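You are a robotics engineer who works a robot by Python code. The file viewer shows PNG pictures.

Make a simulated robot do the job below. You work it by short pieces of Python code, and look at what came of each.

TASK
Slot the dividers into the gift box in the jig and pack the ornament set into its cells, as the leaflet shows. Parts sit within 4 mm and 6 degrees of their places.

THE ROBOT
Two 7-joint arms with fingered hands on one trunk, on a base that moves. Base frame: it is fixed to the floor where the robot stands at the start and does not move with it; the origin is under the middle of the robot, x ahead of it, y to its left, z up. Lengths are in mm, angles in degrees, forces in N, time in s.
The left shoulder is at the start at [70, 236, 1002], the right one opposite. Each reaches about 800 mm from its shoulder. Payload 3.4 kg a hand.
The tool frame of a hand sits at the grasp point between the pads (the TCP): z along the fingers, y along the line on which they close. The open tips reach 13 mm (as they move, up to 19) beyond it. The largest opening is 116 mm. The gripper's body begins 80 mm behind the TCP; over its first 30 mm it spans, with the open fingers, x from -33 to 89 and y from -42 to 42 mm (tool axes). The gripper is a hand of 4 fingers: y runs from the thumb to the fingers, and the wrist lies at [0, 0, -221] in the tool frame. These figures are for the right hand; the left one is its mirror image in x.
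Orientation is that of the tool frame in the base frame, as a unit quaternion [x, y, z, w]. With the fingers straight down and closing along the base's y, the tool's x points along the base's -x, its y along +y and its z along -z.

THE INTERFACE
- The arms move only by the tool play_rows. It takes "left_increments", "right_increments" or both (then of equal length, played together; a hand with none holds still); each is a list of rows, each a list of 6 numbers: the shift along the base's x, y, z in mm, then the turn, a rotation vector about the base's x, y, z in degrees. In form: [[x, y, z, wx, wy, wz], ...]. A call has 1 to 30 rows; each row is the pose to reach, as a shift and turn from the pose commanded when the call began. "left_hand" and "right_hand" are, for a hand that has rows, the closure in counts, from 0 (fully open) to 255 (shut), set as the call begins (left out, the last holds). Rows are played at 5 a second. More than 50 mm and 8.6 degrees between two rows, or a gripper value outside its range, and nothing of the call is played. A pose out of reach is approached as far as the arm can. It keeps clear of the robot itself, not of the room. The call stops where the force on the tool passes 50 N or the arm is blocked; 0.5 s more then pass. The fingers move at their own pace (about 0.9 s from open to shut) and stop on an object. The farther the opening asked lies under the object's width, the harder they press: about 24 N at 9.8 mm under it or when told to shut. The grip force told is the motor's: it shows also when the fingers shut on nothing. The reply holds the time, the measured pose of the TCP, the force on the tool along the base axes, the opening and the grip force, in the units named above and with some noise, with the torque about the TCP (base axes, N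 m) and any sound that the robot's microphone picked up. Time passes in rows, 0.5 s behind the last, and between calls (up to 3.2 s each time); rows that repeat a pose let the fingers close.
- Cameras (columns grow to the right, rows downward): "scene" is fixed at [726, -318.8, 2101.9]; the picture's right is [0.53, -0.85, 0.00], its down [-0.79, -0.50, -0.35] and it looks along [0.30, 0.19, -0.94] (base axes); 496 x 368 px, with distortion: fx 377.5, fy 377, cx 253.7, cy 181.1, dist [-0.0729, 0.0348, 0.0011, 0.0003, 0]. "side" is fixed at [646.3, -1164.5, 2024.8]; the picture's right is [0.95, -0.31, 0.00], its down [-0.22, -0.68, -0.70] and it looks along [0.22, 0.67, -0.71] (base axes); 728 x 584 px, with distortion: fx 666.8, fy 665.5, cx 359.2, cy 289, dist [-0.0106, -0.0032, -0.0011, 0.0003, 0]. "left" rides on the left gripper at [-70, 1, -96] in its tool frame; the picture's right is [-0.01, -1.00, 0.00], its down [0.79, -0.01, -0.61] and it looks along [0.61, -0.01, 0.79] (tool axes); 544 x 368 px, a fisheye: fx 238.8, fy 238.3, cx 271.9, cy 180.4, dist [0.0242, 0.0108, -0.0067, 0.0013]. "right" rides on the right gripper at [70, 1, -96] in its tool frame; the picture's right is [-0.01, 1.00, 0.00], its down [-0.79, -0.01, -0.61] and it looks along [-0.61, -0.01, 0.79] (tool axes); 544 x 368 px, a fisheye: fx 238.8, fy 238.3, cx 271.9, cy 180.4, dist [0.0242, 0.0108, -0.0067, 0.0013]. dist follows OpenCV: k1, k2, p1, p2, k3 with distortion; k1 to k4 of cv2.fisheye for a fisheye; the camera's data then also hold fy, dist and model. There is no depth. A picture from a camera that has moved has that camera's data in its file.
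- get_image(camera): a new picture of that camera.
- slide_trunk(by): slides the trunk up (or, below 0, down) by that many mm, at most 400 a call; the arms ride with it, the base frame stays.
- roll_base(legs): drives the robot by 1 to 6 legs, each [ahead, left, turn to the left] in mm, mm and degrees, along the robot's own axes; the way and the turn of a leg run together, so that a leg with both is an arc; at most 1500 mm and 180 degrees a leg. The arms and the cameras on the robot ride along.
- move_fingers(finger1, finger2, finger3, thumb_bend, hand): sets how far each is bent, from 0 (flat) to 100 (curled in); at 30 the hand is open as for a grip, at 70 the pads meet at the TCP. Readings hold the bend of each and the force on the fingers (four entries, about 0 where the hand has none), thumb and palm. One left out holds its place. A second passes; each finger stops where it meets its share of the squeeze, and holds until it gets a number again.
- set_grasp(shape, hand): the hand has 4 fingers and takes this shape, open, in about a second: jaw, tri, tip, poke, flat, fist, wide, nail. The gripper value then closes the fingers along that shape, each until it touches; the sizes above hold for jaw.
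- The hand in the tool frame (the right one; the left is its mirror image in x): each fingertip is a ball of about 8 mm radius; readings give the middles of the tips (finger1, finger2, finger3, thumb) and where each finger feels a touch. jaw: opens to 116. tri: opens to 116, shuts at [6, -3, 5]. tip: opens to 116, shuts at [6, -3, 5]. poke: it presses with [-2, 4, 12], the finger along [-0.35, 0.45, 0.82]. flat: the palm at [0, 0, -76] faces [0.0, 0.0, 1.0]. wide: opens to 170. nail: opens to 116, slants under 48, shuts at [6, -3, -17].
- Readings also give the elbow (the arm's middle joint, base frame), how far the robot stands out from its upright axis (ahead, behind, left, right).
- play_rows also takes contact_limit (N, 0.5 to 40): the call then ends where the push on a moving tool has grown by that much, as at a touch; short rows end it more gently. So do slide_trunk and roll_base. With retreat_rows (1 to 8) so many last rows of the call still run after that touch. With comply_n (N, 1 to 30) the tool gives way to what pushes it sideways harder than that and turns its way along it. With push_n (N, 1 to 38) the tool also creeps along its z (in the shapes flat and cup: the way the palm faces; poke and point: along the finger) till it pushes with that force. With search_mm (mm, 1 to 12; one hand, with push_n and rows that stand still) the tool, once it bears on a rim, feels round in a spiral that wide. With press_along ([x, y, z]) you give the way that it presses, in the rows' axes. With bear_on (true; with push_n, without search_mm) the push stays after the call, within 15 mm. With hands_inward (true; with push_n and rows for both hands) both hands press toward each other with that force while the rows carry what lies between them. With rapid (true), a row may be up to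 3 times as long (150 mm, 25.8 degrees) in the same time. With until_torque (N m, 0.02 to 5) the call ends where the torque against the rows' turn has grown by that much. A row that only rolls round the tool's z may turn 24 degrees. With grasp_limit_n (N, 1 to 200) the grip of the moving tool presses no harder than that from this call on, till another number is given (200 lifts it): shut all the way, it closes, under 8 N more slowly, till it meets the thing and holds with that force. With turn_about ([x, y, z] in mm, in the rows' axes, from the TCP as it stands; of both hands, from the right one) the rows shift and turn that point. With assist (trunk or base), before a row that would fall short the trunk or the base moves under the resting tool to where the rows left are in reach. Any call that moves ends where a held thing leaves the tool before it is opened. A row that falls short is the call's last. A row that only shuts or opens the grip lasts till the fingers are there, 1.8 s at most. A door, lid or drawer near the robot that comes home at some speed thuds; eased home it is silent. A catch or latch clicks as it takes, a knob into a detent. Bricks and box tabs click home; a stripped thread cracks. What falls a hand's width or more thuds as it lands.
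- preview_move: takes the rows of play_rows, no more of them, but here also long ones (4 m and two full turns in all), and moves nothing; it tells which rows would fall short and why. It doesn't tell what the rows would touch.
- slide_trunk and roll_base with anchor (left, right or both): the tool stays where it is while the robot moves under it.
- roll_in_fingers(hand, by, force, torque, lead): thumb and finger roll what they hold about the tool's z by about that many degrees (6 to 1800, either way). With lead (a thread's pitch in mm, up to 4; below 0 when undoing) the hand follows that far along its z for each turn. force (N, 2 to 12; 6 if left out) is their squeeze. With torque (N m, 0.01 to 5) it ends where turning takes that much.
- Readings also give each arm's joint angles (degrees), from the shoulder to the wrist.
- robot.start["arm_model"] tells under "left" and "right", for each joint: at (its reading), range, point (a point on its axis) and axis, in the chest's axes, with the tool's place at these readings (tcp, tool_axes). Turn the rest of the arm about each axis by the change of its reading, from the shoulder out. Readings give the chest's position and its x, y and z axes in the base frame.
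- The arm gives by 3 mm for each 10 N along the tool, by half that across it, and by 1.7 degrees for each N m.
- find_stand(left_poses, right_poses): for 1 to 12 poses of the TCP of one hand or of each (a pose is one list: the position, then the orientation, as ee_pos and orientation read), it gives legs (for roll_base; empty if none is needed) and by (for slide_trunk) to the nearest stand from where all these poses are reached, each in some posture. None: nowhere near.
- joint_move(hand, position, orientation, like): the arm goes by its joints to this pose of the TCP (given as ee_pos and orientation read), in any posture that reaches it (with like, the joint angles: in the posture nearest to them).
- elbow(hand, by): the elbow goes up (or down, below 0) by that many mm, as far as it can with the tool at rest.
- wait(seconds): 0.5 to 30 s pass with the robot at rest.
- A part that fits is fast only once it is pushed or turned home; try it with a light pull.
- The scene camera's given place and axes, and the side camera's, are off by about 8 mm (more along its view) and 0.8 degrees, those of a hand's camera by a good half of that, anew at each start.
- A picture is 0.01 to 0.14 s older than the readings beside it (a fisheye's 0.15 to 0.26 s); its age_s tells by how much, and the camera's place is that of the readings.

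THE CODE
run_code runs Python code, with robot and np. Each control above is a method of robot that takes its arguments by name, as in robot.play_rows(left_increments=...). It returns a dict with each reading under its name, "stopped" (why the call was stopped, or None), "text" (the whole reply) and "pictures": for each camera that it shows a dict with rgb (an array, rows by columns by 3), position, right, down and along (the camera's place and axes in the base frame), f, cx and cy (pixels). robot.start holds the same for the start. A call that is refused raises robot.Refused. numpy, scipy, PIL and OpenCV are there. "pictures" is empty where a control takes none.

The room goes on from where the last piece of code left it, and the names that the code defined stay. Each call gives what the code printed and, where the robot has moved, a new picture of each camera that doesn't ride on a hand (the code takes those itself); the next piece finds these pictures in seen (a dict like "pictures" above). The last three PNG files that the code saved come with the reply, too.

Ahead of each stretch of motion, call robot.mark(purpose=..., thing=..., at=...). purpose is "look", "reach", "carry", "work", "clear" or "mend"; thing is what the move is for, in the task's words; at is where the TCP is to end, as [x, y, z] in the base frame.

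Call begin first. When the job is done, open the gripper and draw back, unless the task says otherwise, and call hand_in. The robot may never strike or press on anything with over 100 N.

Request:
begin()

```text
The code runs in /workdir/runs/start0.
clock: 0.0
left_ee_pos: [422.9, 341.0, 1143.8]
left_orientation: [0.001, 1.0, 0.001, 0.0]
left_force: [0.3, 0.0, 0.2]
left_moment: [-0.03, -0.02, -0.04]
left_finger_gap: 115.8
left_gripper_force: 0.2
left_shape: jaw
left_bend: [30.0, 30.0, 30.0, 30.0]
left_finger forces: [0.1, 0.1, 0.0, 0.0, 0.1, 0.0]
left_fingertips: [[-19.2, 65.9, 5.2], [18.5, 65.7, 5.0], [18.7, -67.0, 5.2], [-19.0, -66.0, 5.7]]
left_joint angles: [-14.5, 145.8, 33.4, 66.2, -40.4, 113.8, -78.0]
left_elbow: [154.2, 376.5, 1222.3]
right_ee_pos: [472.8, -41.9, 1109.5]
right_orientation: [0.0, 1.0, 0.0, -0.001]
right_force: [-0.3, -0.8, -0.6]
right_moment: [-0.01, 0.0, -0.02]
right_finger_gap: 115.9
right_gripper_force: 0.1
right_shape: jaw
right_bend: [30.0, 30.0, 30.0, 30.0]
right_finger forces: [0.0, 0.0, 0.0, 0.0, 0.1, 0.0]
right_fingertips: [[19.2, 66.1, 5.3], [-18.8, 66.1, 4.9], [-19.1, -65.8, 5.4], [19.2, -65.9, 4.6]]
right_joint angles: [133.5, 3.6, -98.8, 46.2, 126.8, -115.1, -42.4]
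right_elbow: [271.3, -223.3, 1187.4]
trunk travel left (down, up): [-508.0, 432.0]
robot x, y, heading: [-1.2, -1.6, 0.1]
stands out: [523.0, 263.0, 452.0, 295.0]
chest position: [2.1, 1.3, 1000.5]
chest axes: [[1.0, 0.0, -0.0025], [0.0, 1.0, -0.001], [0.0025, 0.001, 1.0]]
at 0 s; pictures: scene, side
```

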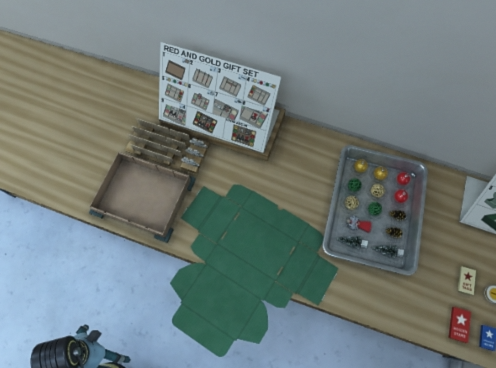

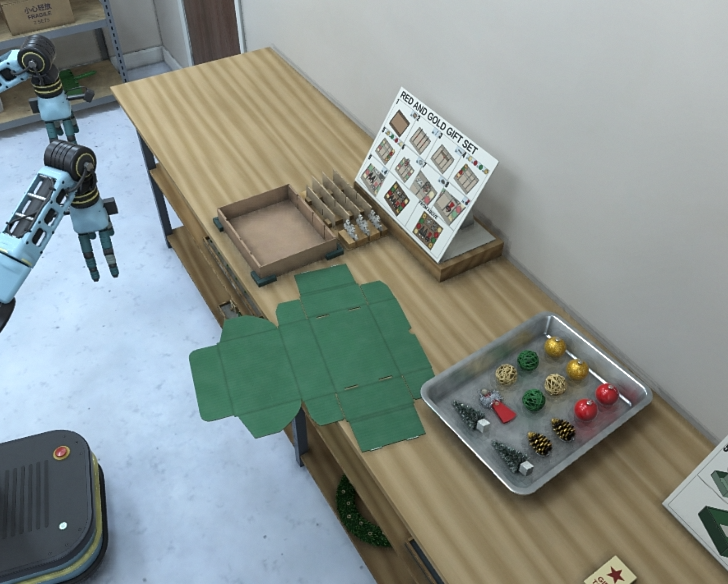

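```python
import numpy as np, cv2
from PIL import Image
print(robot.start.keys())
P=robot.start['pictures']
for k,v in P.items():
    print(k,{a:(b if a!='rgb' else b.shape) for a,b in v.items()})
print(robot.start['arm_model'])
def save(name,rgb,scale=1,box=None):
    im=Image.fromarray(rgb)
    if box: im=im.crop(box)
    if scale!=1: im=im.resize((int(im.width*scale),int(im.height*scale)),Image.LANCZOS)
    im.save(name)
save('a.png',P['scene']['rgb'],6,(140,30,300,170))
save('b.png',P['side']['rgb'],5,(340,70,520,280))
save('c.png',P['side']['rgb'],5,(200,150,420,310))
```

```text
dict_keys(['stopped', 'text', 'clock', 'left_ee_pos', 'left_orientation', 'left_force', 'left_moment', 'left_finger_gap', 'left_gripper_force', 'left_shape', 'left_bend', 'left_finger forces', 'left_fingertips', 'left_joint angles', 'left_elbow', 'right_ee_pos', 'right_orientation', 'right_force', 'right_moment', 'right_finger_gap', 'right_gripper_force', 'right_shape', 'right_bend', 'right_finger forces', 'right_fingertips', 'right_joint angles', 'right_elbow', 'trunk travel left (down, up)', 'robot x, y, heading', 'stands out', 'chest position', 'chest axes', 'pictures', 'arm_model'])
scene {'position': array([ 726. , -318.8, 2101.9]), 'right': array([ 0.5326, -0.8463,  0.    ]), 'down': array([-0.7918, -0.4983, -0.3531]), 'along': array([ 0.2988,  0.1881, -0.9356]), 'f': 377.5, 'cx': 253.7, 'cy': 181.1, 'fy': 377.0, 'dist': array([-0.0729,  0.0348,  0.0011,  0.0003,  0.    ]), 'model': 'radial', 'age_s': 0.081, 'rgb': (368, 496, 3)}
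right {'position': array([ 403.9,  -40.9, 1206.3]), 'right': array([ 0.0091,  1.    , -0.0019]), 'down': array([ 0.7959, -0.0061,  0.6054]), 'along': array([ 0.6053, -0.0071, -0.7959]), 'f': 238.8, 'cx': 271.9, 'cy': 180.4, 'fy': 238.3, 'dist': array([ 0.0242,  0.0108, -0.0067,  0.0013]), 'model': 'fisheye', 'age_s': 0.2, 'rgb': (368, 544, 3)}
left {'position': array([ 490.5,  341. , 1240.3]), 'right': array([ 8.5e-03, -1.0e+00,  3.0e-04]), 'down': array([-0.7939, -0.0066,  0.6081]), 'along': array([-0.6081, -0.0053, -0.7939]), 'f': 238.8, 'cx': 271.9, 'cy': 180.4, 'fy': 238.3, 'dist': array([ 0.0242,  0.0108, -0.0067,  0.0013]), 'model': 'fisheye', 'age_s': 0.191, 'rgb': (368, 544, 3)}
side {'position': array([  646.3, -1164.5,  2024.8]), 'right': array([ 0.9518, -0.3068,  0.    ]), 'down': array([-0.2182, -0.6769, -0.703 ]), 'along': array([ 0.2157,  0.6691, -0.7111]), 'f': 666.8, 'cx': 359.2, 'cy': 289.0, 'fy': 665.5, 'dist': array([-0.0106, -0.0032, -0.0011,  0.0003,  0.    ]), 'model': 'radial', 'age_s': 0.073, 'rgb': (584, 728, 3)}
{'left': {'at': [-14.51, 145.82, 33.42, 66.22, -40.39, 113.84, -77.96], 'range': [[-66.0, 170.0], [-23.0, 147.0], [-147.0, 147.0], [2.0, 144.0], [-164.0, 164.0], [-115.0, 115.0], [-172.0, 172.0]], 'point': [[67.5, 168.2, 0.4], [67.5, 235.1, 0.5], [84.3, 281.1, 66.3], [149.0, 375.4, 222.5], [230.9, 376.9, 282.1], [415.2, 337.5, 366.2], [415.4, 337.6, 311.2]], 'axis': [[0.0, -1.0, -0.001], [0.9687, 0.0003, -0.2481], [-0.2053, -0.561, -0.802], [0.4172, 0.6911, -0.5902], [-0.893, 0.1908, -0.4077], [0.2081, 0.9781, 0.002], [-0.0042, -0.0012, 1.0]], 'slides': [False, False, False, False, False, False, False], 'tcp': [416.1, 337.8, 144.8], 'tool_axes': [[-1.0, -0.0006, -0.0042], [-0.0006, 1.0, 0.0012], [0.0042, 0.0012, -1.0]]}, 'right': {'at':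 [133.47, 3.61, -98.82, 46.23, 126.84, -115.12, -42.38], 'range': [[-66.0, 170.0], [-23.0, 147.0], [-147.0, 147.0], [2.0, 144.0], [-164.0, 164.0], [-115.0, 115.0], [-172.0, 172.0]], 'point': [[67.5, -170.2, 0.1], [67.5, -237.1, 0.0], [126.8, -242.3, 56.5], [269.4, -226.2, 186.4], [340.5, -182.2, 243.5], [466.1, -44.3, 331.8], [466.4, -44.3, 276.8]], 'axis': [[0.0, -1.0, -0.001], [0.6898, 0.0007, -0.724], [0.7225, -0.0636, 0.6884], [-0.6747, 0.1523, 0.7222], [0.6088, 0.6682, 0.4277], [0.7386, -0.6742, 0.002], [0.0039, 0.0013, -1.0]], 'slides': [False, False, False, False, False, False, False], 'tcp': [467.0, -44.0, 110.4], 'tool_axes': [[-1.0, 0.0001, -0.0039], [0.0001, 1.0, 0.0013], [0.0039, 0.0013, -1.0]]}}
at 0 s; pictures: a.png, b.png, c.png
```

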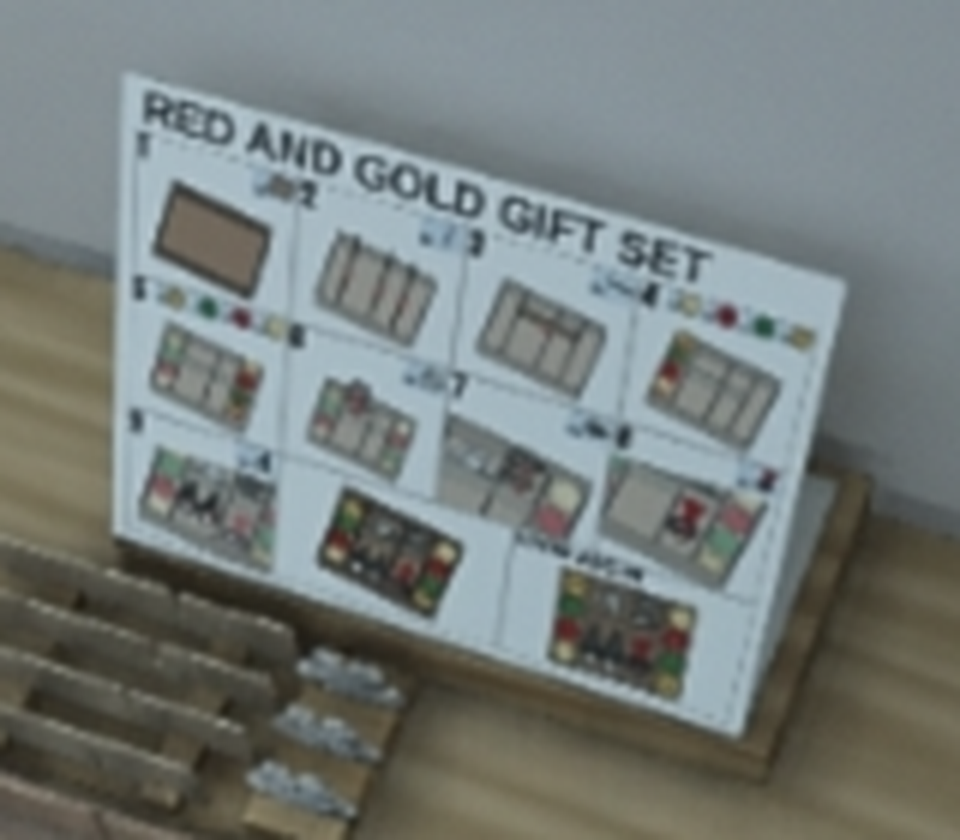

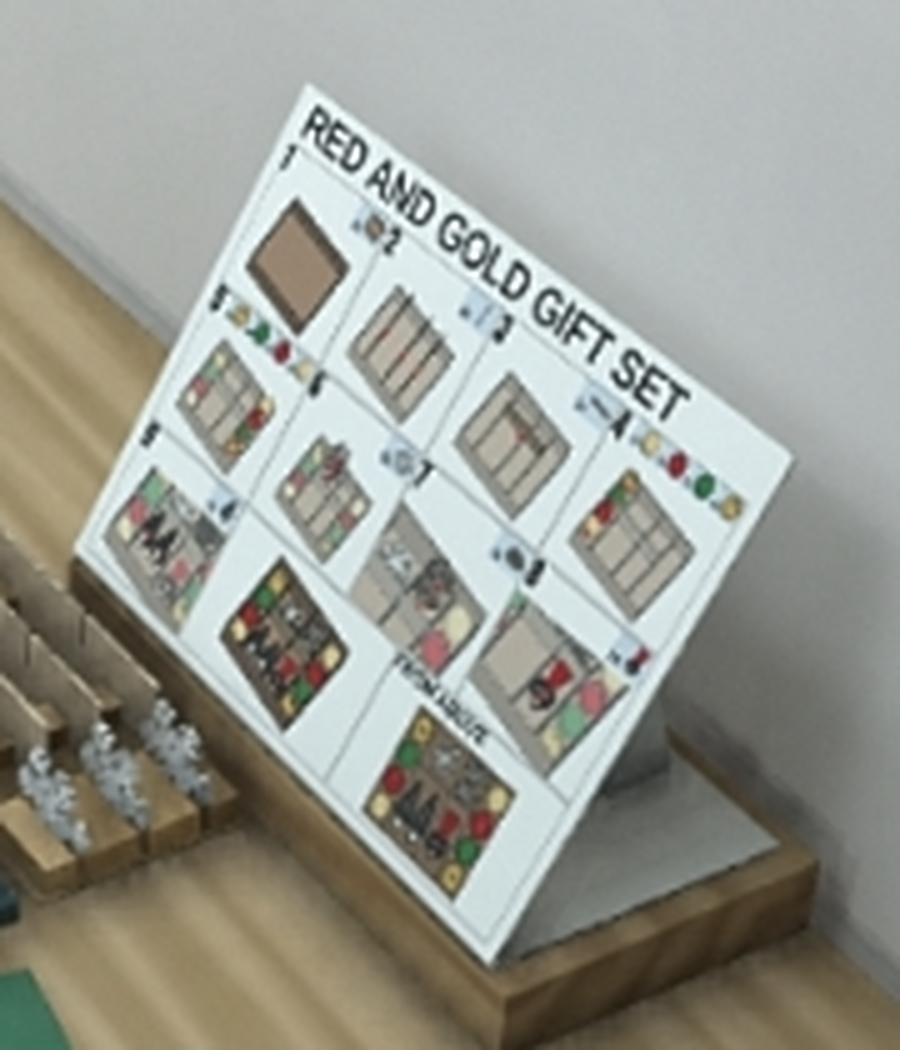

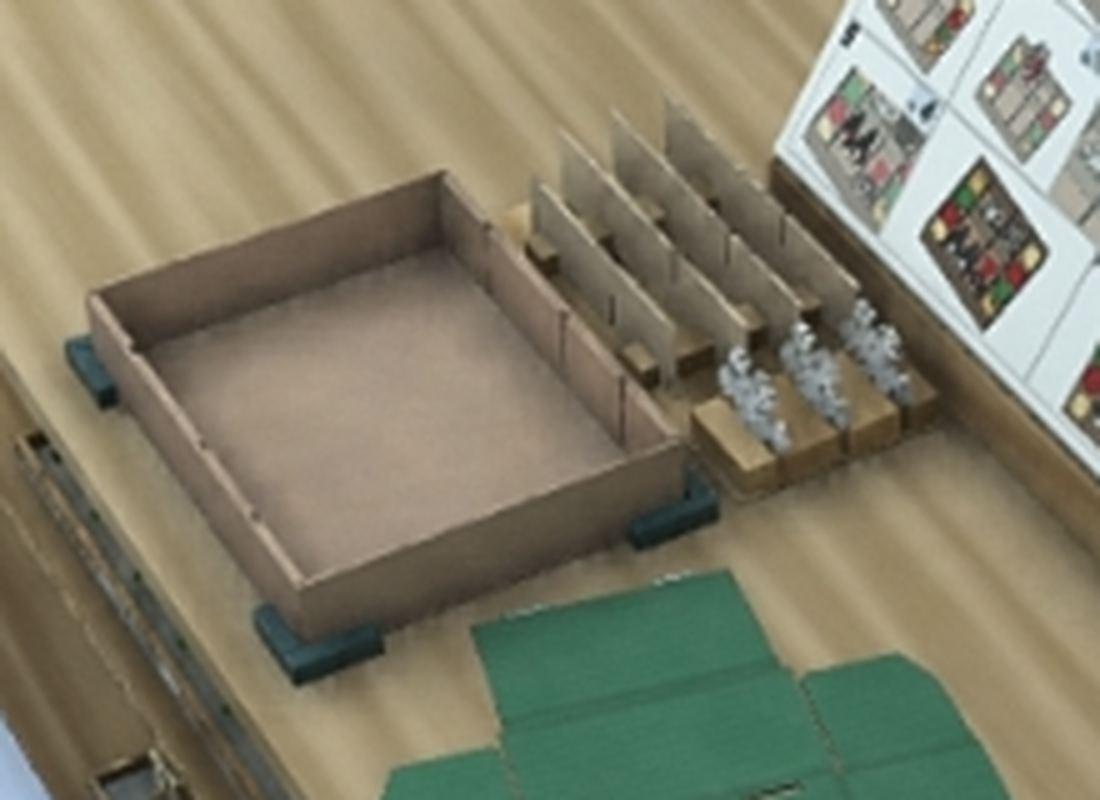

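```python
save('a.png',P['right']['rgb'],2)
save('b.png',P['left']['rgb'],2)
save('c.png',P['side']['rgb'],4,(410,300,660,500))
print(robot.start['text'])
```

```text
clock: 0.0
left_ee_pos: [422.9, 341.0, 1143.8]
left_orientation: [0.001, 1.0, 0.001, 0.0]
left_force: [0.3, 0.0, 0.2]
left_moment: [-0.03, -0.02, -0.04]
left_finger_gap: 115.8
left_gripper_force: 0.2
left_shape: jaw
left_bend: [30.0, 30.0, 30.0, 30.0]
left_finger forces: [0.1, 0.1, 0.0, 0.0, 0.1, 0.0]
left_fingertips: [[-19.2, 65.9, 5.2], [18.5, 65.7, 5.0], [18.7, -67.0, 5.2], [-19.0, -66.0, 5.7]]
left_joint angles: [-14.5, 145.8, 33.4, 66.2, -40.4, 113.8, -78.0]
left_elbow: [154.2, 376.5, 1222.3]
right_ee_pos: [472.8, -41.9, 1109.5]
right_orientation: [0.0, 1.0, 0.0, -0.001]
right_force: [-0.3, -0.8, -0.6]
right_moment: [-0.01, 0.0, -0.02]
right_finger_gap: 115.9
right_gripper_force: 0.1
right_shape: jaw
right_bend: [30.0, 30.0, 30.0, 30.0]
right_finger forces: [0.0, 0.0, 0.0, 0.0, 0.1, 0.0]
right_fingertips: [[19.2, 66.1, 5.3], [-18.8, 66.1, 4.9], [-19.1, -65.8, 5.4], [19.2, -65.9, 4.6]]
right_joint angles: [133.5, 3.6, -98.8, 46.2, 126.8, -115.1, -42.4]
right_elbow: [271.3, -223.3, 1187.4]
trunk travel left (down, up): [-508.0, 432.0]
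robot x, y, heading: [-1.2, -1.6, 0.1]
stands out: [523.0, 263.0, 452.0, 295.0]
chest position: [2.1, 1.3, 1000.5]
chest axes: [[1.0, 0.0, -0.0025], [0.0, 1.0, -0.001], [0.0025, 0.001, 1.0]]
at 0 s; pictures: a.png, b.png, c.png
```

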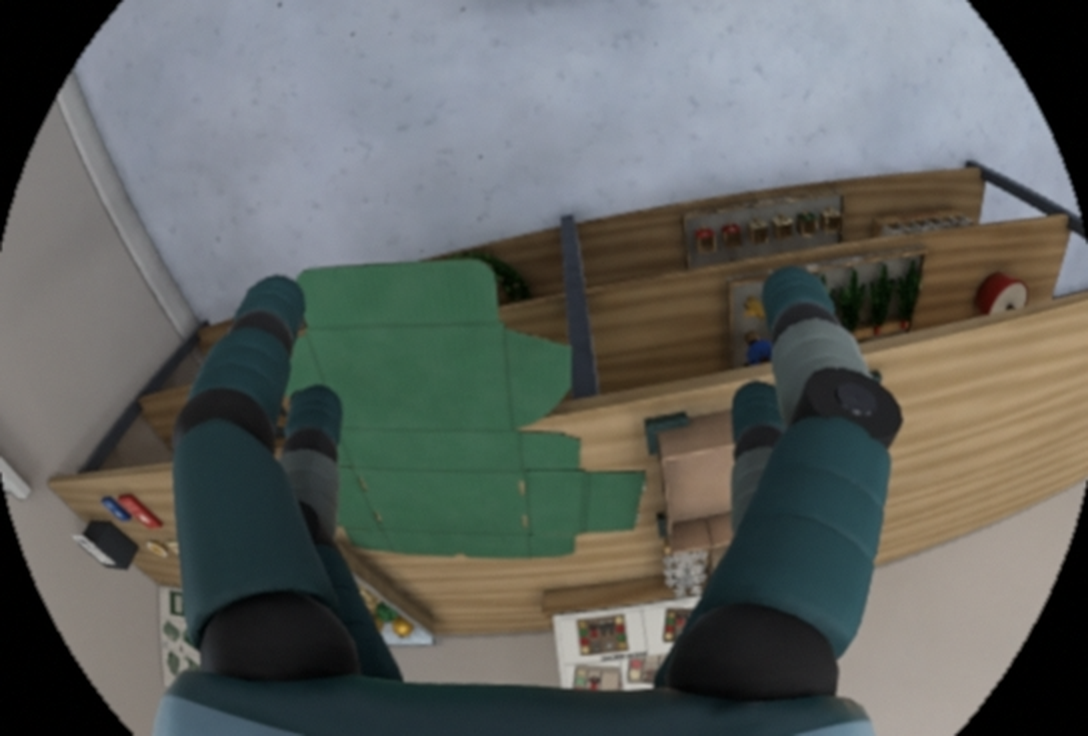

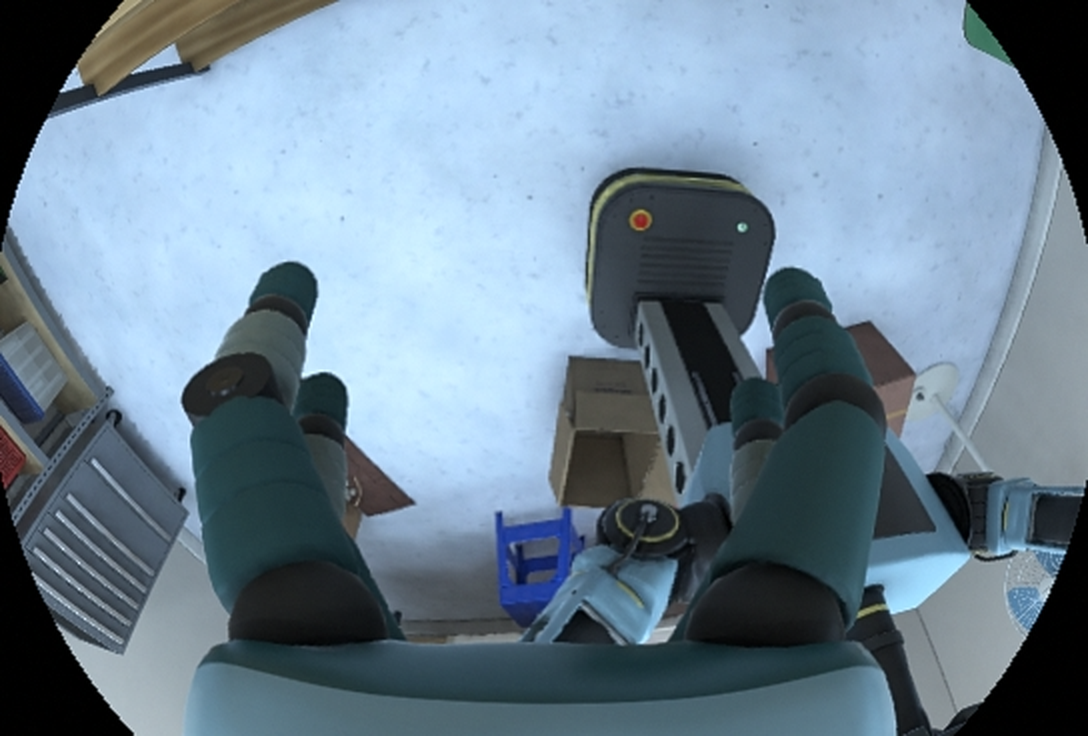

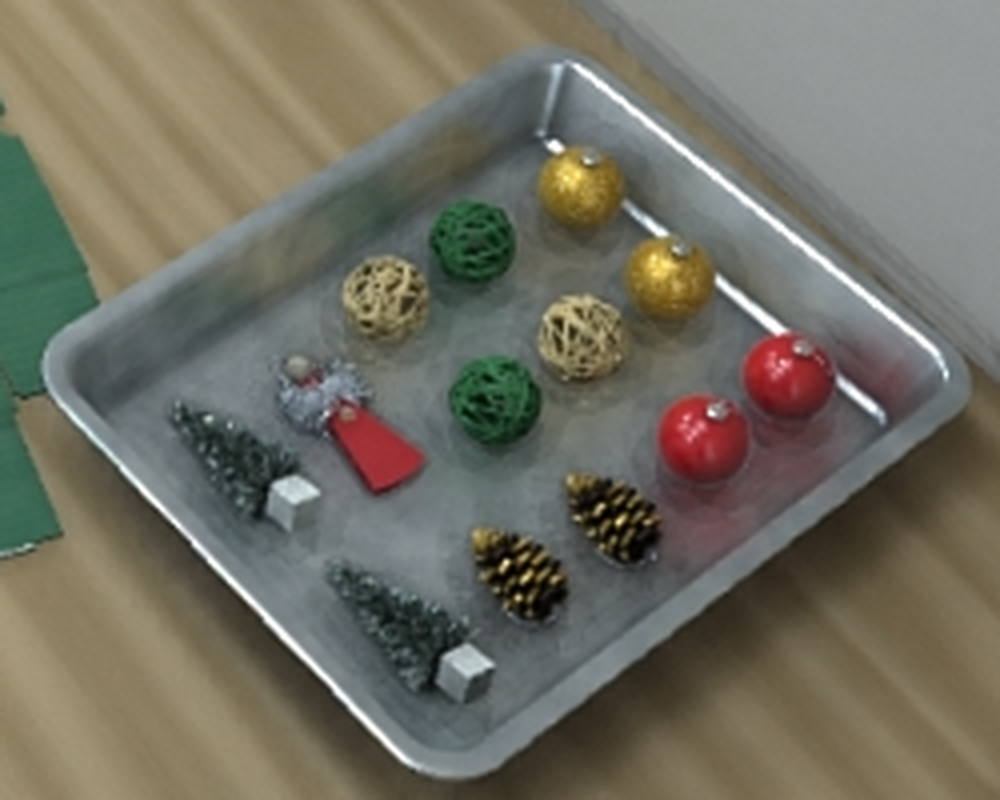

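```python
from scipy.spatial.transform import Rotation as Rot
def camR(c): return np.array([c['right'],c['down'],c['along']],float)
def K(c): return np.array([[c['f'],0,c['cx']],[0,c.get('fy',c['f']),c['cy']],[0,0,1.]])
def proj(c,X):
    X=np.atleast_2d(np.array(X,float)); Y=(X-c['position'])@camR(c).T
    if c['model']=='fisheye':
        r=np.hypot(Y[:,0],Y[:,1]); th=np.arctan2(r,Y[:,2]); k=c['dist']
        td=th*(1+k[0]*th**2+k[1]*th**4+k[2]*th**6+k[3]*th**8)
        s=td/np.maximum(r,1e-9)
        return np.c_[c['f']*Y[:,0]*s+c['cx'],c['fy']*Y[:,1]*s+c['cy']]
    p,_=cv2.projectPoints(Y.reshape(-1,1,3),np.zeros(3),np.zeros(3),K(c),np.array(c['dist'],float))
    return p.reshape(-1,2)
def ray(c,uv):
    uv=np.atleast_2d(np.array(uv,float))
    if c['model']=='fisheye':
        x=(uv[:,0]-c['cx'])/c['f']; y=(uv[:,1]-c['cy'])/c['fy']; td=np.hypot(x,y); th=td.copy(); k=c['dist']
        for i in range(20):
            f=th*(1+k[0]*th**2+k[1]*th**4+k[2]*th**6+k[3]*th**8)-td
            df=1+3*k[0]*th**2+5*k[1]*th**4+7*k[2]*th**6+9*k[3]*th**8
            th-=f/df
        s=np.sin(th)/np.maximum(td,1e-9)
        d=np.c_[x*s,y*s,np.cos(th)]
    else:
        n=cv2.undistortPoints(uv.reshape(-1,1,2),K(c),np.array(c['dist'],float)).reshape(-1,2)
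        d=np.c_[n,np.ones(len(n))]
    d=d@camR(c); return d/np.linalg.norm(d,axis=1)[:,None]
def onz(c,uv,z):
    d=ray(c,uv); t=(z-c['position'][2])/d[:,2]; return (c['position']+d*t[:,None]).squeeze()
def tri(obs):
    A=np.zeros((3,3));b=np.zeros(3)
    for c,uv in obs:
        d=ray(c,uv)[0]; M=np.eye(3)-np.outer(d,d); A+=M; b+=M@c['position']
    X=np.linalg.solve(A,b)
    return X,[np.round(proj(c,X)[0]-uv,1) for c,uv in obs]
from PIL import ImageDraw
def zoom(name,rgb,box,scale,grid=10,pts=None,lines=None,gamma=1.0):
    im=Image.fromarray(rgb).crop(box); im=im.resize((int(im.width*scale),int(im.height*scale)),Image.BICUBIC)
    if gamma!=1: im=im.point(lambda v:255*(v/255)**gamma)
    d=ImageDraw.Draw(im)
    T=lambda u,v:((u-box[0]+.5)*scale,(v-box[1]+.5)*scale)
    if grid:
        for u in range((box[0]//grid+1)*grid,box[2],grid):
            x,_=T(u,0); d.line([(x,0),(x,8)],fill=(255,255,0)); d.text((x+2,8),str(u),fill=(255,255,0))
        for v in range((box[1]//grid+1)*grid,box[3],grid):
            _,y=T(0,v); d.line([(0,y),(8,y)],fill=(255,255,0)); d.text((10,y-5),str(v),fill=(255,255,0))
    if pts is not None:
        for u,v in pts:
            x,y=T(u,v); d.ellipse([x-2,y-2,x+2,y+2],fill=(255,0,255))
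    if lines is not None:
        for L in lines: d.line([T(*p) for p in L],fill=(0,255,255))
    im.save(name)
np.set_printoptions(precision=1,suppress=True,linewidth=200)
# average several frames of the fixed cameras for less grain
def avg(cam,n=8):
    ims=[]
    for i in range(n):
        r=robot.get_image(camera=cam); c=r['pictures'][cam]; ims.append(c['rgb'].astype(float))
    c=dict(c); c['rgb']=np.clip(np.mean(ims,0)+.5,0,255).astype(np.uint8); return c
S0=avg('scene'); D0=avg('side')
zoom('a.png',S0['rgb'],(80,110,220,250),8)
zoom('b.png',D0['rgb'],(205,160,395,295),6)
zoom('c.png',S0['rgb'],(315,140,435,280),8)
```

```text
at 0 s; pictures: a.png, b.png, c.png
```

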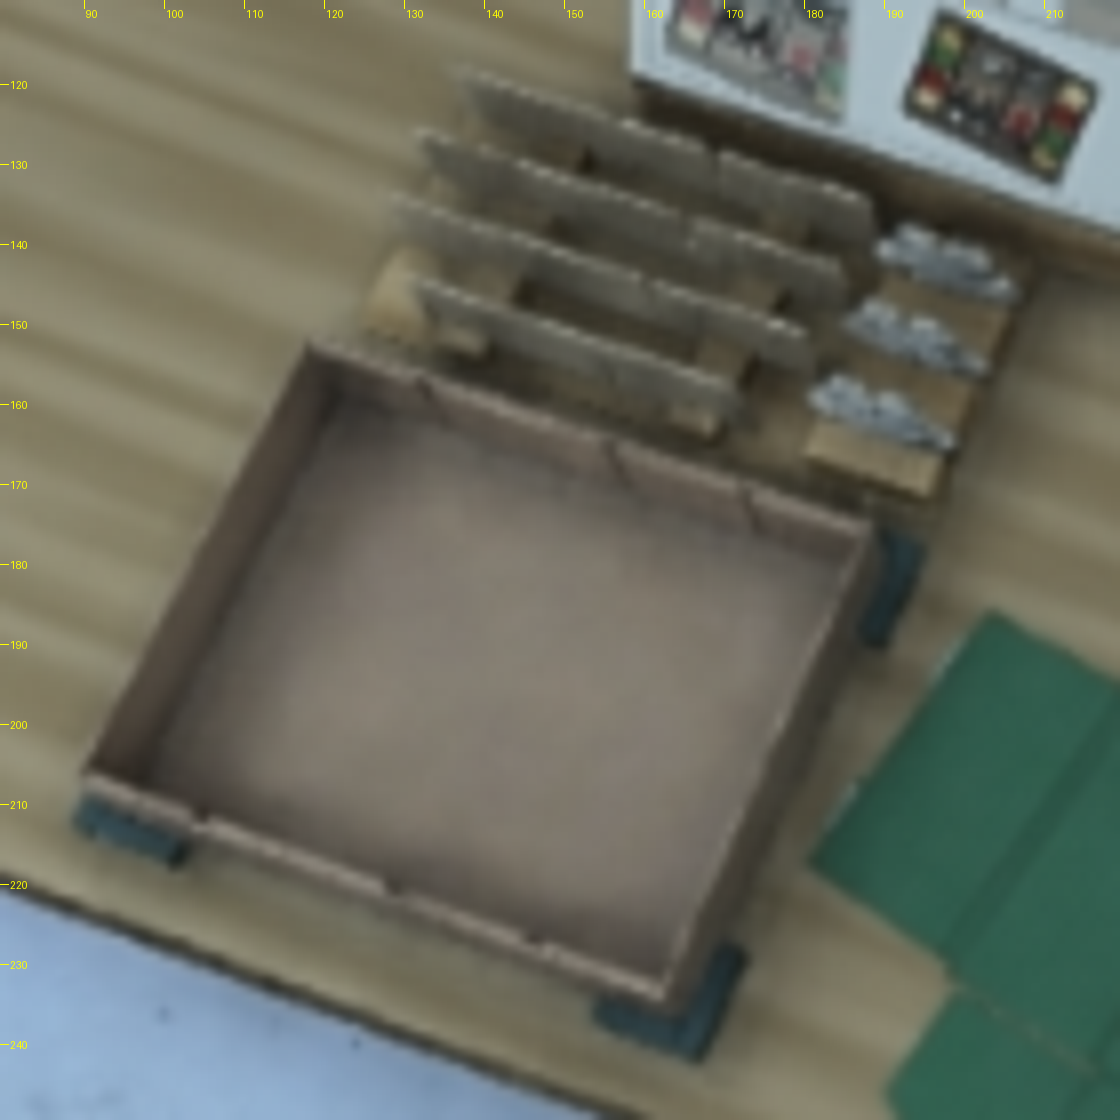

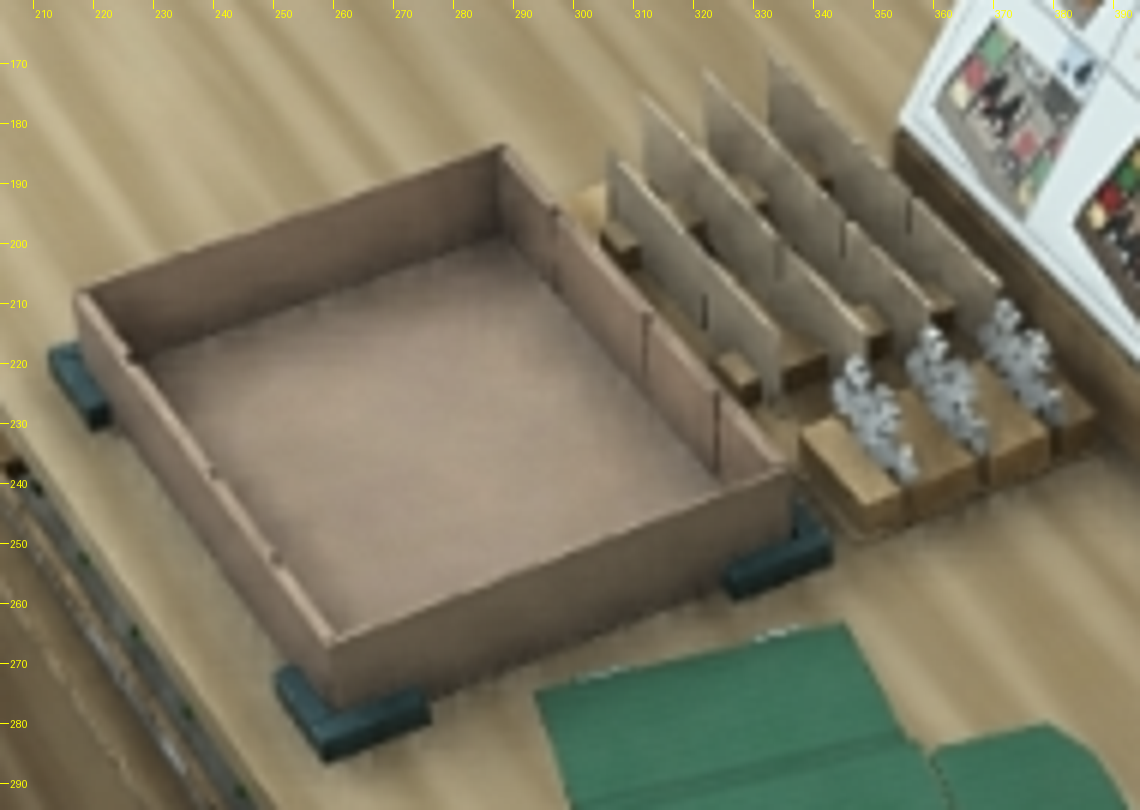

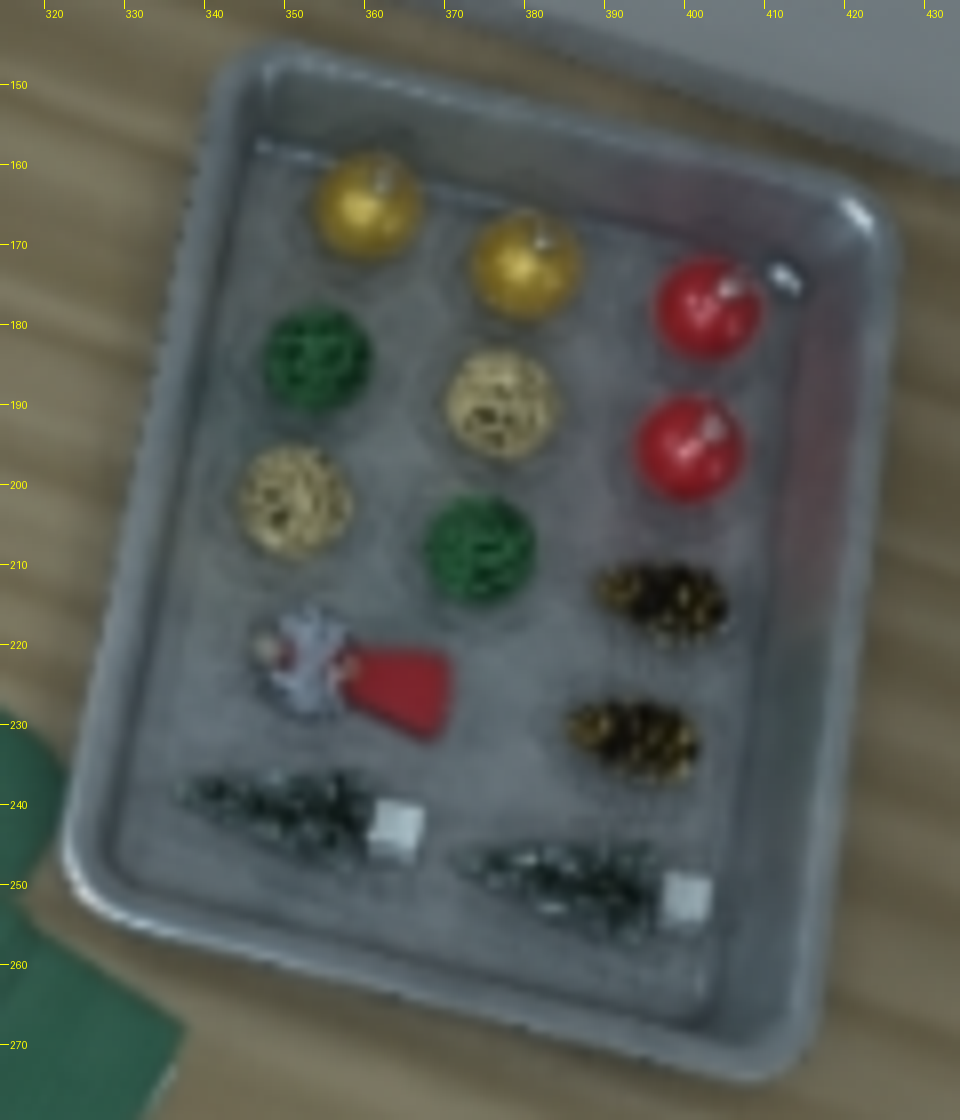

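```python
def Z(box0,scale): return lambda x,y:(box0[0]+x/scale-.5,box0[1]+y/scale-.5)
s=Z((80,110),8); d=Z((205,160),6)
pairs={'boxFL':(s(310,343),d(503,146)),'boxFR':(s(872,522),d(786,469)),'boxNR':(s(665,1000),d(332,643)),'boxNL':(s(83,775),d(76,293)),
'slotF1':(s(420,380),d(555,207)),'slotF2':(s(610,443),d(647,313)),'slotF3':(s(745,487),d(717,393)),
'slotN1':(s(200,820),d(130,357)),'slotN2':(s(395,888),d(212,470)),'slotN3':(s(535,938),d(275,555)),
'green1':(s(993,610),d(845,622)),'green2':(s(810,862),d(535,692)),
'd4L':(s(455,70),d(770,55)),'d4R':(s(868,200),d(1000,280)),'d3L':(s(420,130),d(706,72)),'d3R':(s(840,265),d(932,300)),
'd2L':(s(385,195),d(642,95)),'d2R':(s(805,333),d(868,325)),'d1L':(s(405,278),d(612,152)),'d1R':(s(740,390),d(778,333)),
'd4slot':(s(713,150),d(912,200)),'d3slot':(s(690,215),d(845,222)),'d2slot':(s(645,282),d(778,240)),
'sf1':(s(850,385),d(855,362)),'sf2':(s(885,310),d(932,332)),'sf3':(s(915,232),d(1003,305)),'leafBL':(s(630,78),d(898,122)),
'jigNR':(s(700,1055),d(328,745))}
W={}
for k,(a,b) in pairs.items():
    X,e=tri([(S0,a),(D0,b)]); W[k]=X; print(k,X,e)
s=Z((315,140),8); d=Z((410,300),4)
pairs={'gold1':(s(368,207),d(582,188)),'gold2':(s(526,265),d(670,278)),'red1':(s(708,308),d(789,376)),'red2':(s(690,448),d(703,438)),
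'green1':(s(317,360),d(473,241)),'green2':(s(480,551),d(495,400)),'straw1':(s(502,405),d(583,337)),'straw2':(s(296,502),d(386,298)),
'cone1':(s(665,602),d(618,520)),'cone2':(s(635,740),d(523,575)),'cube1':(s(397,826),d(295,490)),'cube2':(s(687,895),d(468,662)),
'tip1':(s(175,790),d(175,405)),'tip2':(s(450,858),d(330,565)),'head':(s(265,648),d(297,367)),'skirtA':(s(450,655),d(424,460)),'skirtB':(s(435,740),d(378,490))}
for k,(a,b) in pairs.items():
    X,e=tri([(S0,a),(D0,b)]); W['o_'+k]=X; print(k,X,e)
print(np.linalg.norm(W['boxFL']-W['boxFR']),np.linalg.norm(W['boxNL']-W['boxNR']),np.linalg.norm(W['boxFL']-W['boxNL']),np.linalg.norm(W['boxFR']-W['boxNR']))
zoom('a.png',S0['rgb'],(150,35,295,165),8,grid=0)
zoom('b.png',D0['rgb'],(350,80,510,280),6,grid=0)
```

```text
boxFL [946.  413.4 854.7] [array([-1.6,  1.9]), array([ 3. , -0.8])]
boxFR [1010.9  141.8  854.1] [array([-1.7,  2.3]), array([ 3.6, -1.2])]
boxNR [791.1  89.3 855.7] [array([-1.3,  1.6]), array([ 2.7, -0.5])]
boxNL [730.2 370.5 847.4] [array([-2. ,  2.2]), array([ 3.6, -0.5])]
slotF1 [958.3 357.9 855. ] [array([-1.6,  2. ]), array([ 3.1, -0.9])]
slotF2 [979.  263.3 857.6] [array([-1.6,  2.1]), array([ 3.3, -1. ])]
slotF3 [994.5 199.1 856.4] [array([-1.6,  2.1]), array([ 3.3, -1. ])]
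slotN1 [744.2 310.7 851.5] [array([-1.7,  1.9]), array([ 3. , -0.5])]
slotN2 [765.7 218.  853.9] [array([-1.7,  2. ]), array([ 3.3, -0.6])]
slotN3 [781.  152.9 854.6] [array([-1.7,  2. ]), array([ 3.3, -0.6])]
green1 [1018.9   87.3  805.8] [array([-1.3,  1.8]), array([ 2.9, -0.9])]
green2 [877.7  89.8 801.5] [array([-1.5,  1.9]), array([ 3.1, -0.8])]
d4L [1091.8  444.   857.6] [array([-1.6,  2.2]), array([ 3.2, -1.2])]
d4R [1141.   235.3  859.2] [array([-1.3,  1.8]), array([ 2.8, -1.1])]
d3L [1056.8  436.5  859.8] [array([-1.7,  2.2]), array([ 3.4, -1.1])]
d3R [1104.6  224.1  864.7] [array([-1.5,  2. ]), array([ 3. , -1.1])]
d2L [1022.   430.3  857.6] [array([-1.7,  2.2]), array([ 3.3, -1.1])]
d2R [1070.6  218.9  861.6] [array([-1.3,  1.7]), array([ 2.6, -0.9])]
d1L [996.7 399.7 849.4] [array([-1.5,  1.9]), array([ 2.9, -0.9])]
d1R [1031.2  227.8  860.1] [array([-1.5,  1.9]), array([ 3., -1.])]
d4slot [1124.9  316.1  851.7] [array([-1.5,  2.1]), array([ 3.1, -1.2])]
d3slot [1088.2  301.3  858.4] [array([-1.8,  2.4]), array([ 3.7, -1.3])]
d2slot [1052.3  299.2  856.5] [array([-1.5,  2. ]), array([ 3., -1.])]
sf1 [1055.   181.3  873.8] [array([-1.6,  2.2]), array([ 3.4, -1.2])]
sf2 [1093.4  188.7  875.9] [array([-1.5,  2. ]), array([ 3.2, -1.2])]
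sf3 [1132.5  201.1  873.1] [array([-1.6,  2.2]), array([ 3.4, -1.3])]
leafBL [1133.9  369.7  858.2] [array([-1.4,  1.9]), array([ 2.8, -1.1])]
jigNR [782.1  77.2 808.7] [array([-1.4,  1.7]), array([ 2.8, -0.6])]
gold1 [1386.  -361.8  835.3] [array([-0.8,  1. ]), array([ 1.9, -0.9])]
gold2 [1399.1 -436.1  836.1] [array([-0.8,  0.9]), array([ 1.8, -0.8])]
red1 [1424.6 -515.9  837.1] [array([-0.7,  0.9]), array([ 1.8, -0.8])]
red2 [1358.8 -536.7  836.7] [array([-0.7,  0.9]), array([ 1.8, -0.8])]
green1 [1308.3 -375.8  832.5] [array([-0.7,  1. ]), array([ 1.8, -0.8])]
green2 [1267.3 -477.9  832. ] [array([-0.7,  0.9]), array([ 1.7, -0.7])]
straw1 [1333.  -456.2  834.1] [array([-0.7,  0.9]), array([ 1.8, -0.8])]
straw2 [1242.5 -398.1  833.6] [array([-0.8,  1.1]), array([ 2. , -0.8])]
cone1 [1296.3 -560.2  820.9] [array([-0.5,  0.5]), array([ 1.1, -0.5])]
cone2 [1231.9 -575.   821.9] [array([-0.4,  0.5]), array([ 1.1, -0.4])]
cube1 [1136.4 -500.5  838.1] [array([-0.6,  0.8]), array([ 1.5, -0.6])]
cube2 [1175.  -618.9  838.3] [array([-0.7,  0.8]), array([ 1.7, -0.6])]
tip1 [1108.3 -414.9  811. ] [array([-0.6,  0.7]), array([ 1.4, -0.5])]
tip2 [1146.5 -531.   806.9] [array([-0.6,  0.7]), array([ 1.4, -0.5])]
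head [1180.6 -417.9  820.7] [array([-0.8,  1.1]), array([ 2. , -0.8])]
skirtA [1223.7 -489.8  812.3] [array([-0.9,  1.2]), array([ 2.4, -0.9])]
skirtB [1187.5 -501.1  814.9] [array([-0.5,  0.6]), array([ 1.2, -0.5])]
279.231220643334 287.81436805601635 220.1074907859519 225.97204590414634
at 0 s; pictures: a.png, b.png
```

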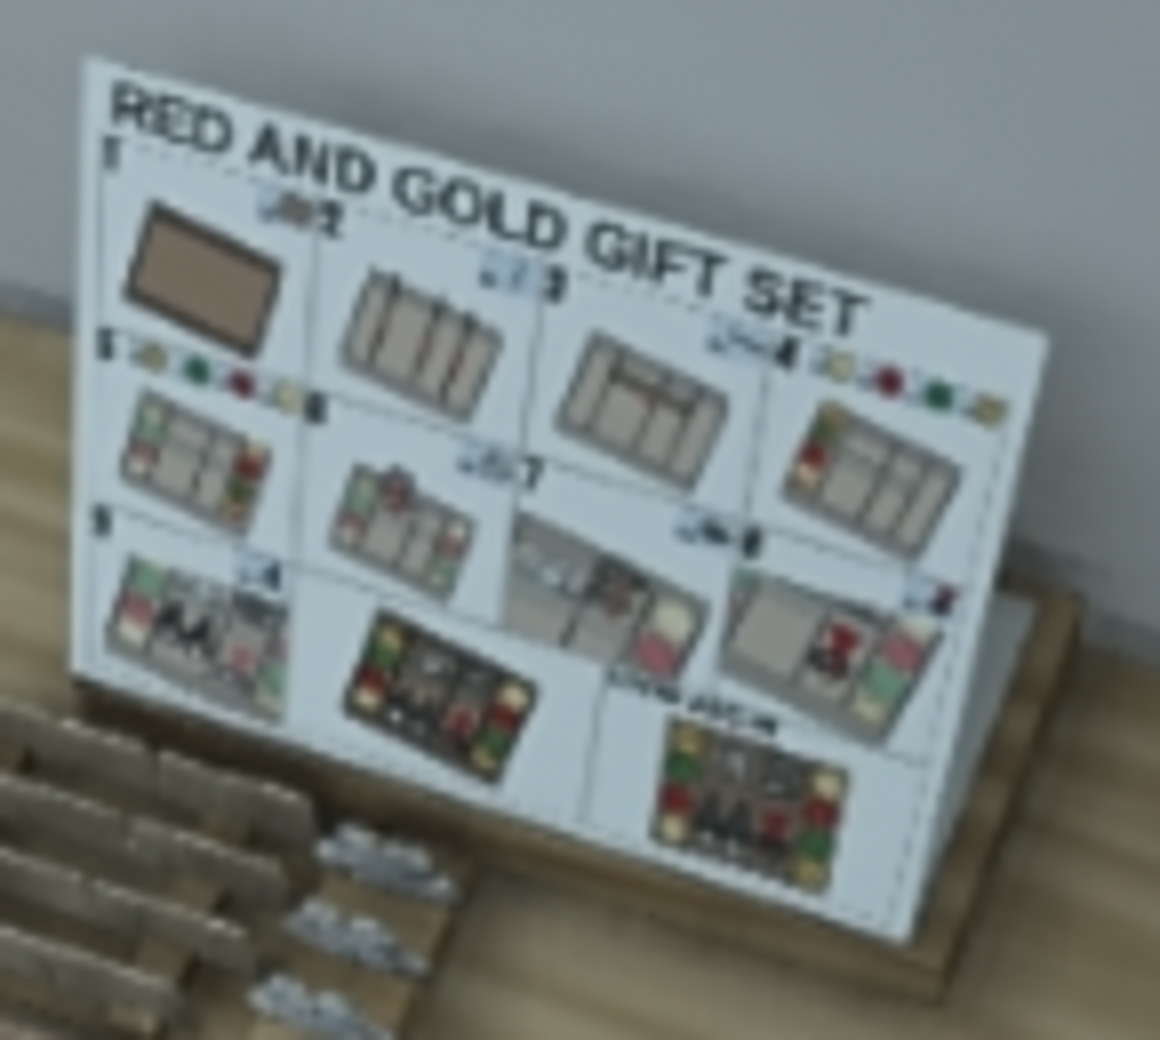

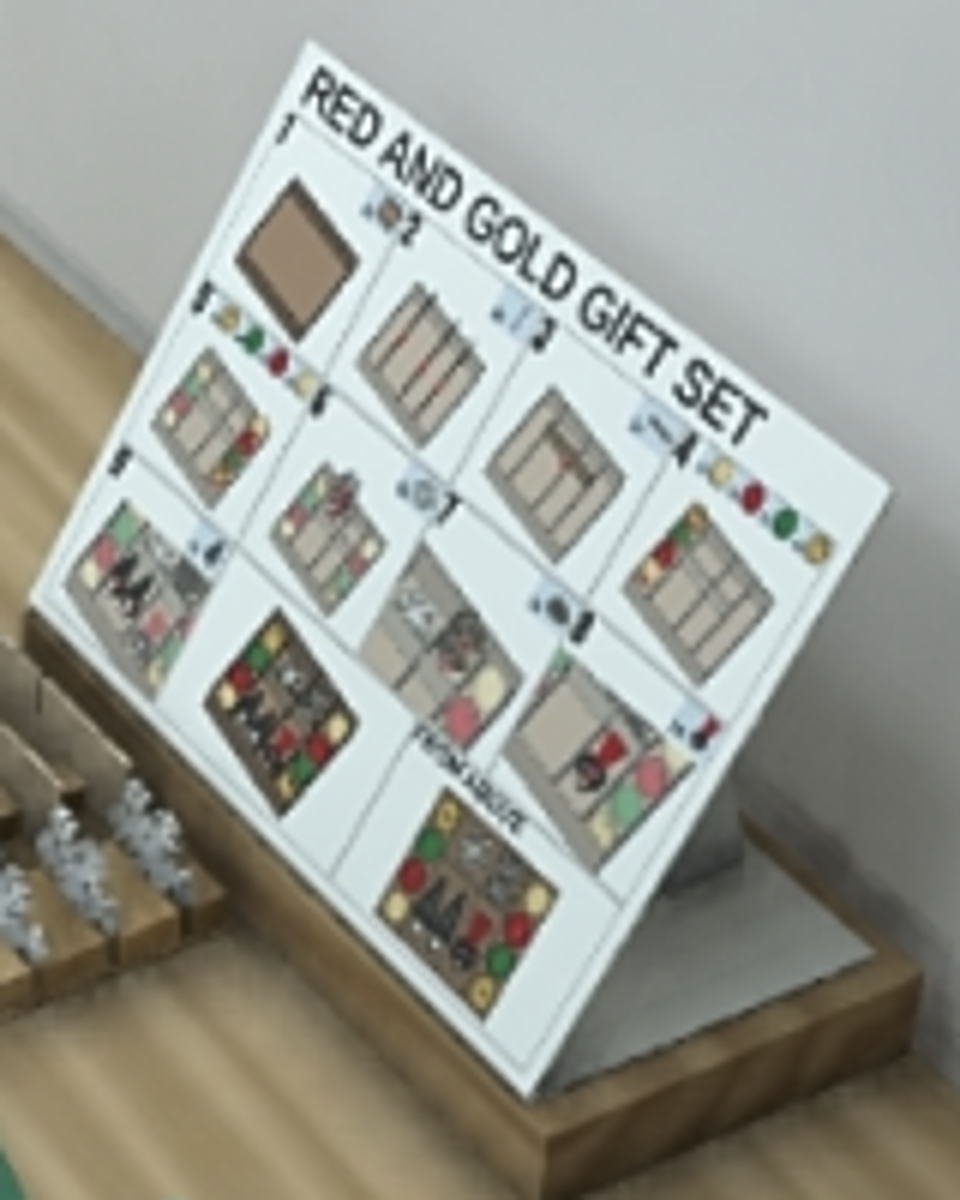

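```python
s=Z((150,35),8); d=Z((350,80),6)
cs=[s(85,55),s(1050,335),s(910,945),s(72,675)]; cd=[d(308,38),d(893,490),d(530,1100),d(28,605)]
LF=[]
for a,b in zip(cs,cd):
    X,e=tri([(S0,a),(D0,b)]); LF.append(X); print(X,e)
print(np.linalg.norm(LF[0]-LF[1]),np.linalg.norm(LF[1]-LF[2]))
w,h=1400,990
for nm,c,cc in (('a.png',S0,cs),('b.png',D0,cd)):
    H=cv2.getPerspectiveTransform(np.float32(cc),np.float32([[0,0],[w,0],[w,h],[0,h]]))
    im=cv2.warpPerspective(c['rgb'],H,(w,h),flags=cv2.INTER_CUBIC)
    Image.fromarray(im).save(nm)
```

```text
[1278.   395.6 1124.4] [array([-1.6,  2.7]), array([ 3.3, -1.9])]
[1371.7   -6.9 1121. ] [array([-1.4,  2.1]), array([ 2.9, -1.8])]
[1226.9  -39.6  860.7] [array([-1.1,  1.5]), array([ 2.5, -1.1])]
[1135.4  371.3  855.4] [array([-1.5,  2.1]), array([ 3.1, -1.2])]
413.33613566901204 299.60040028594364
at 0 s; pictures: a.png, b.png
```

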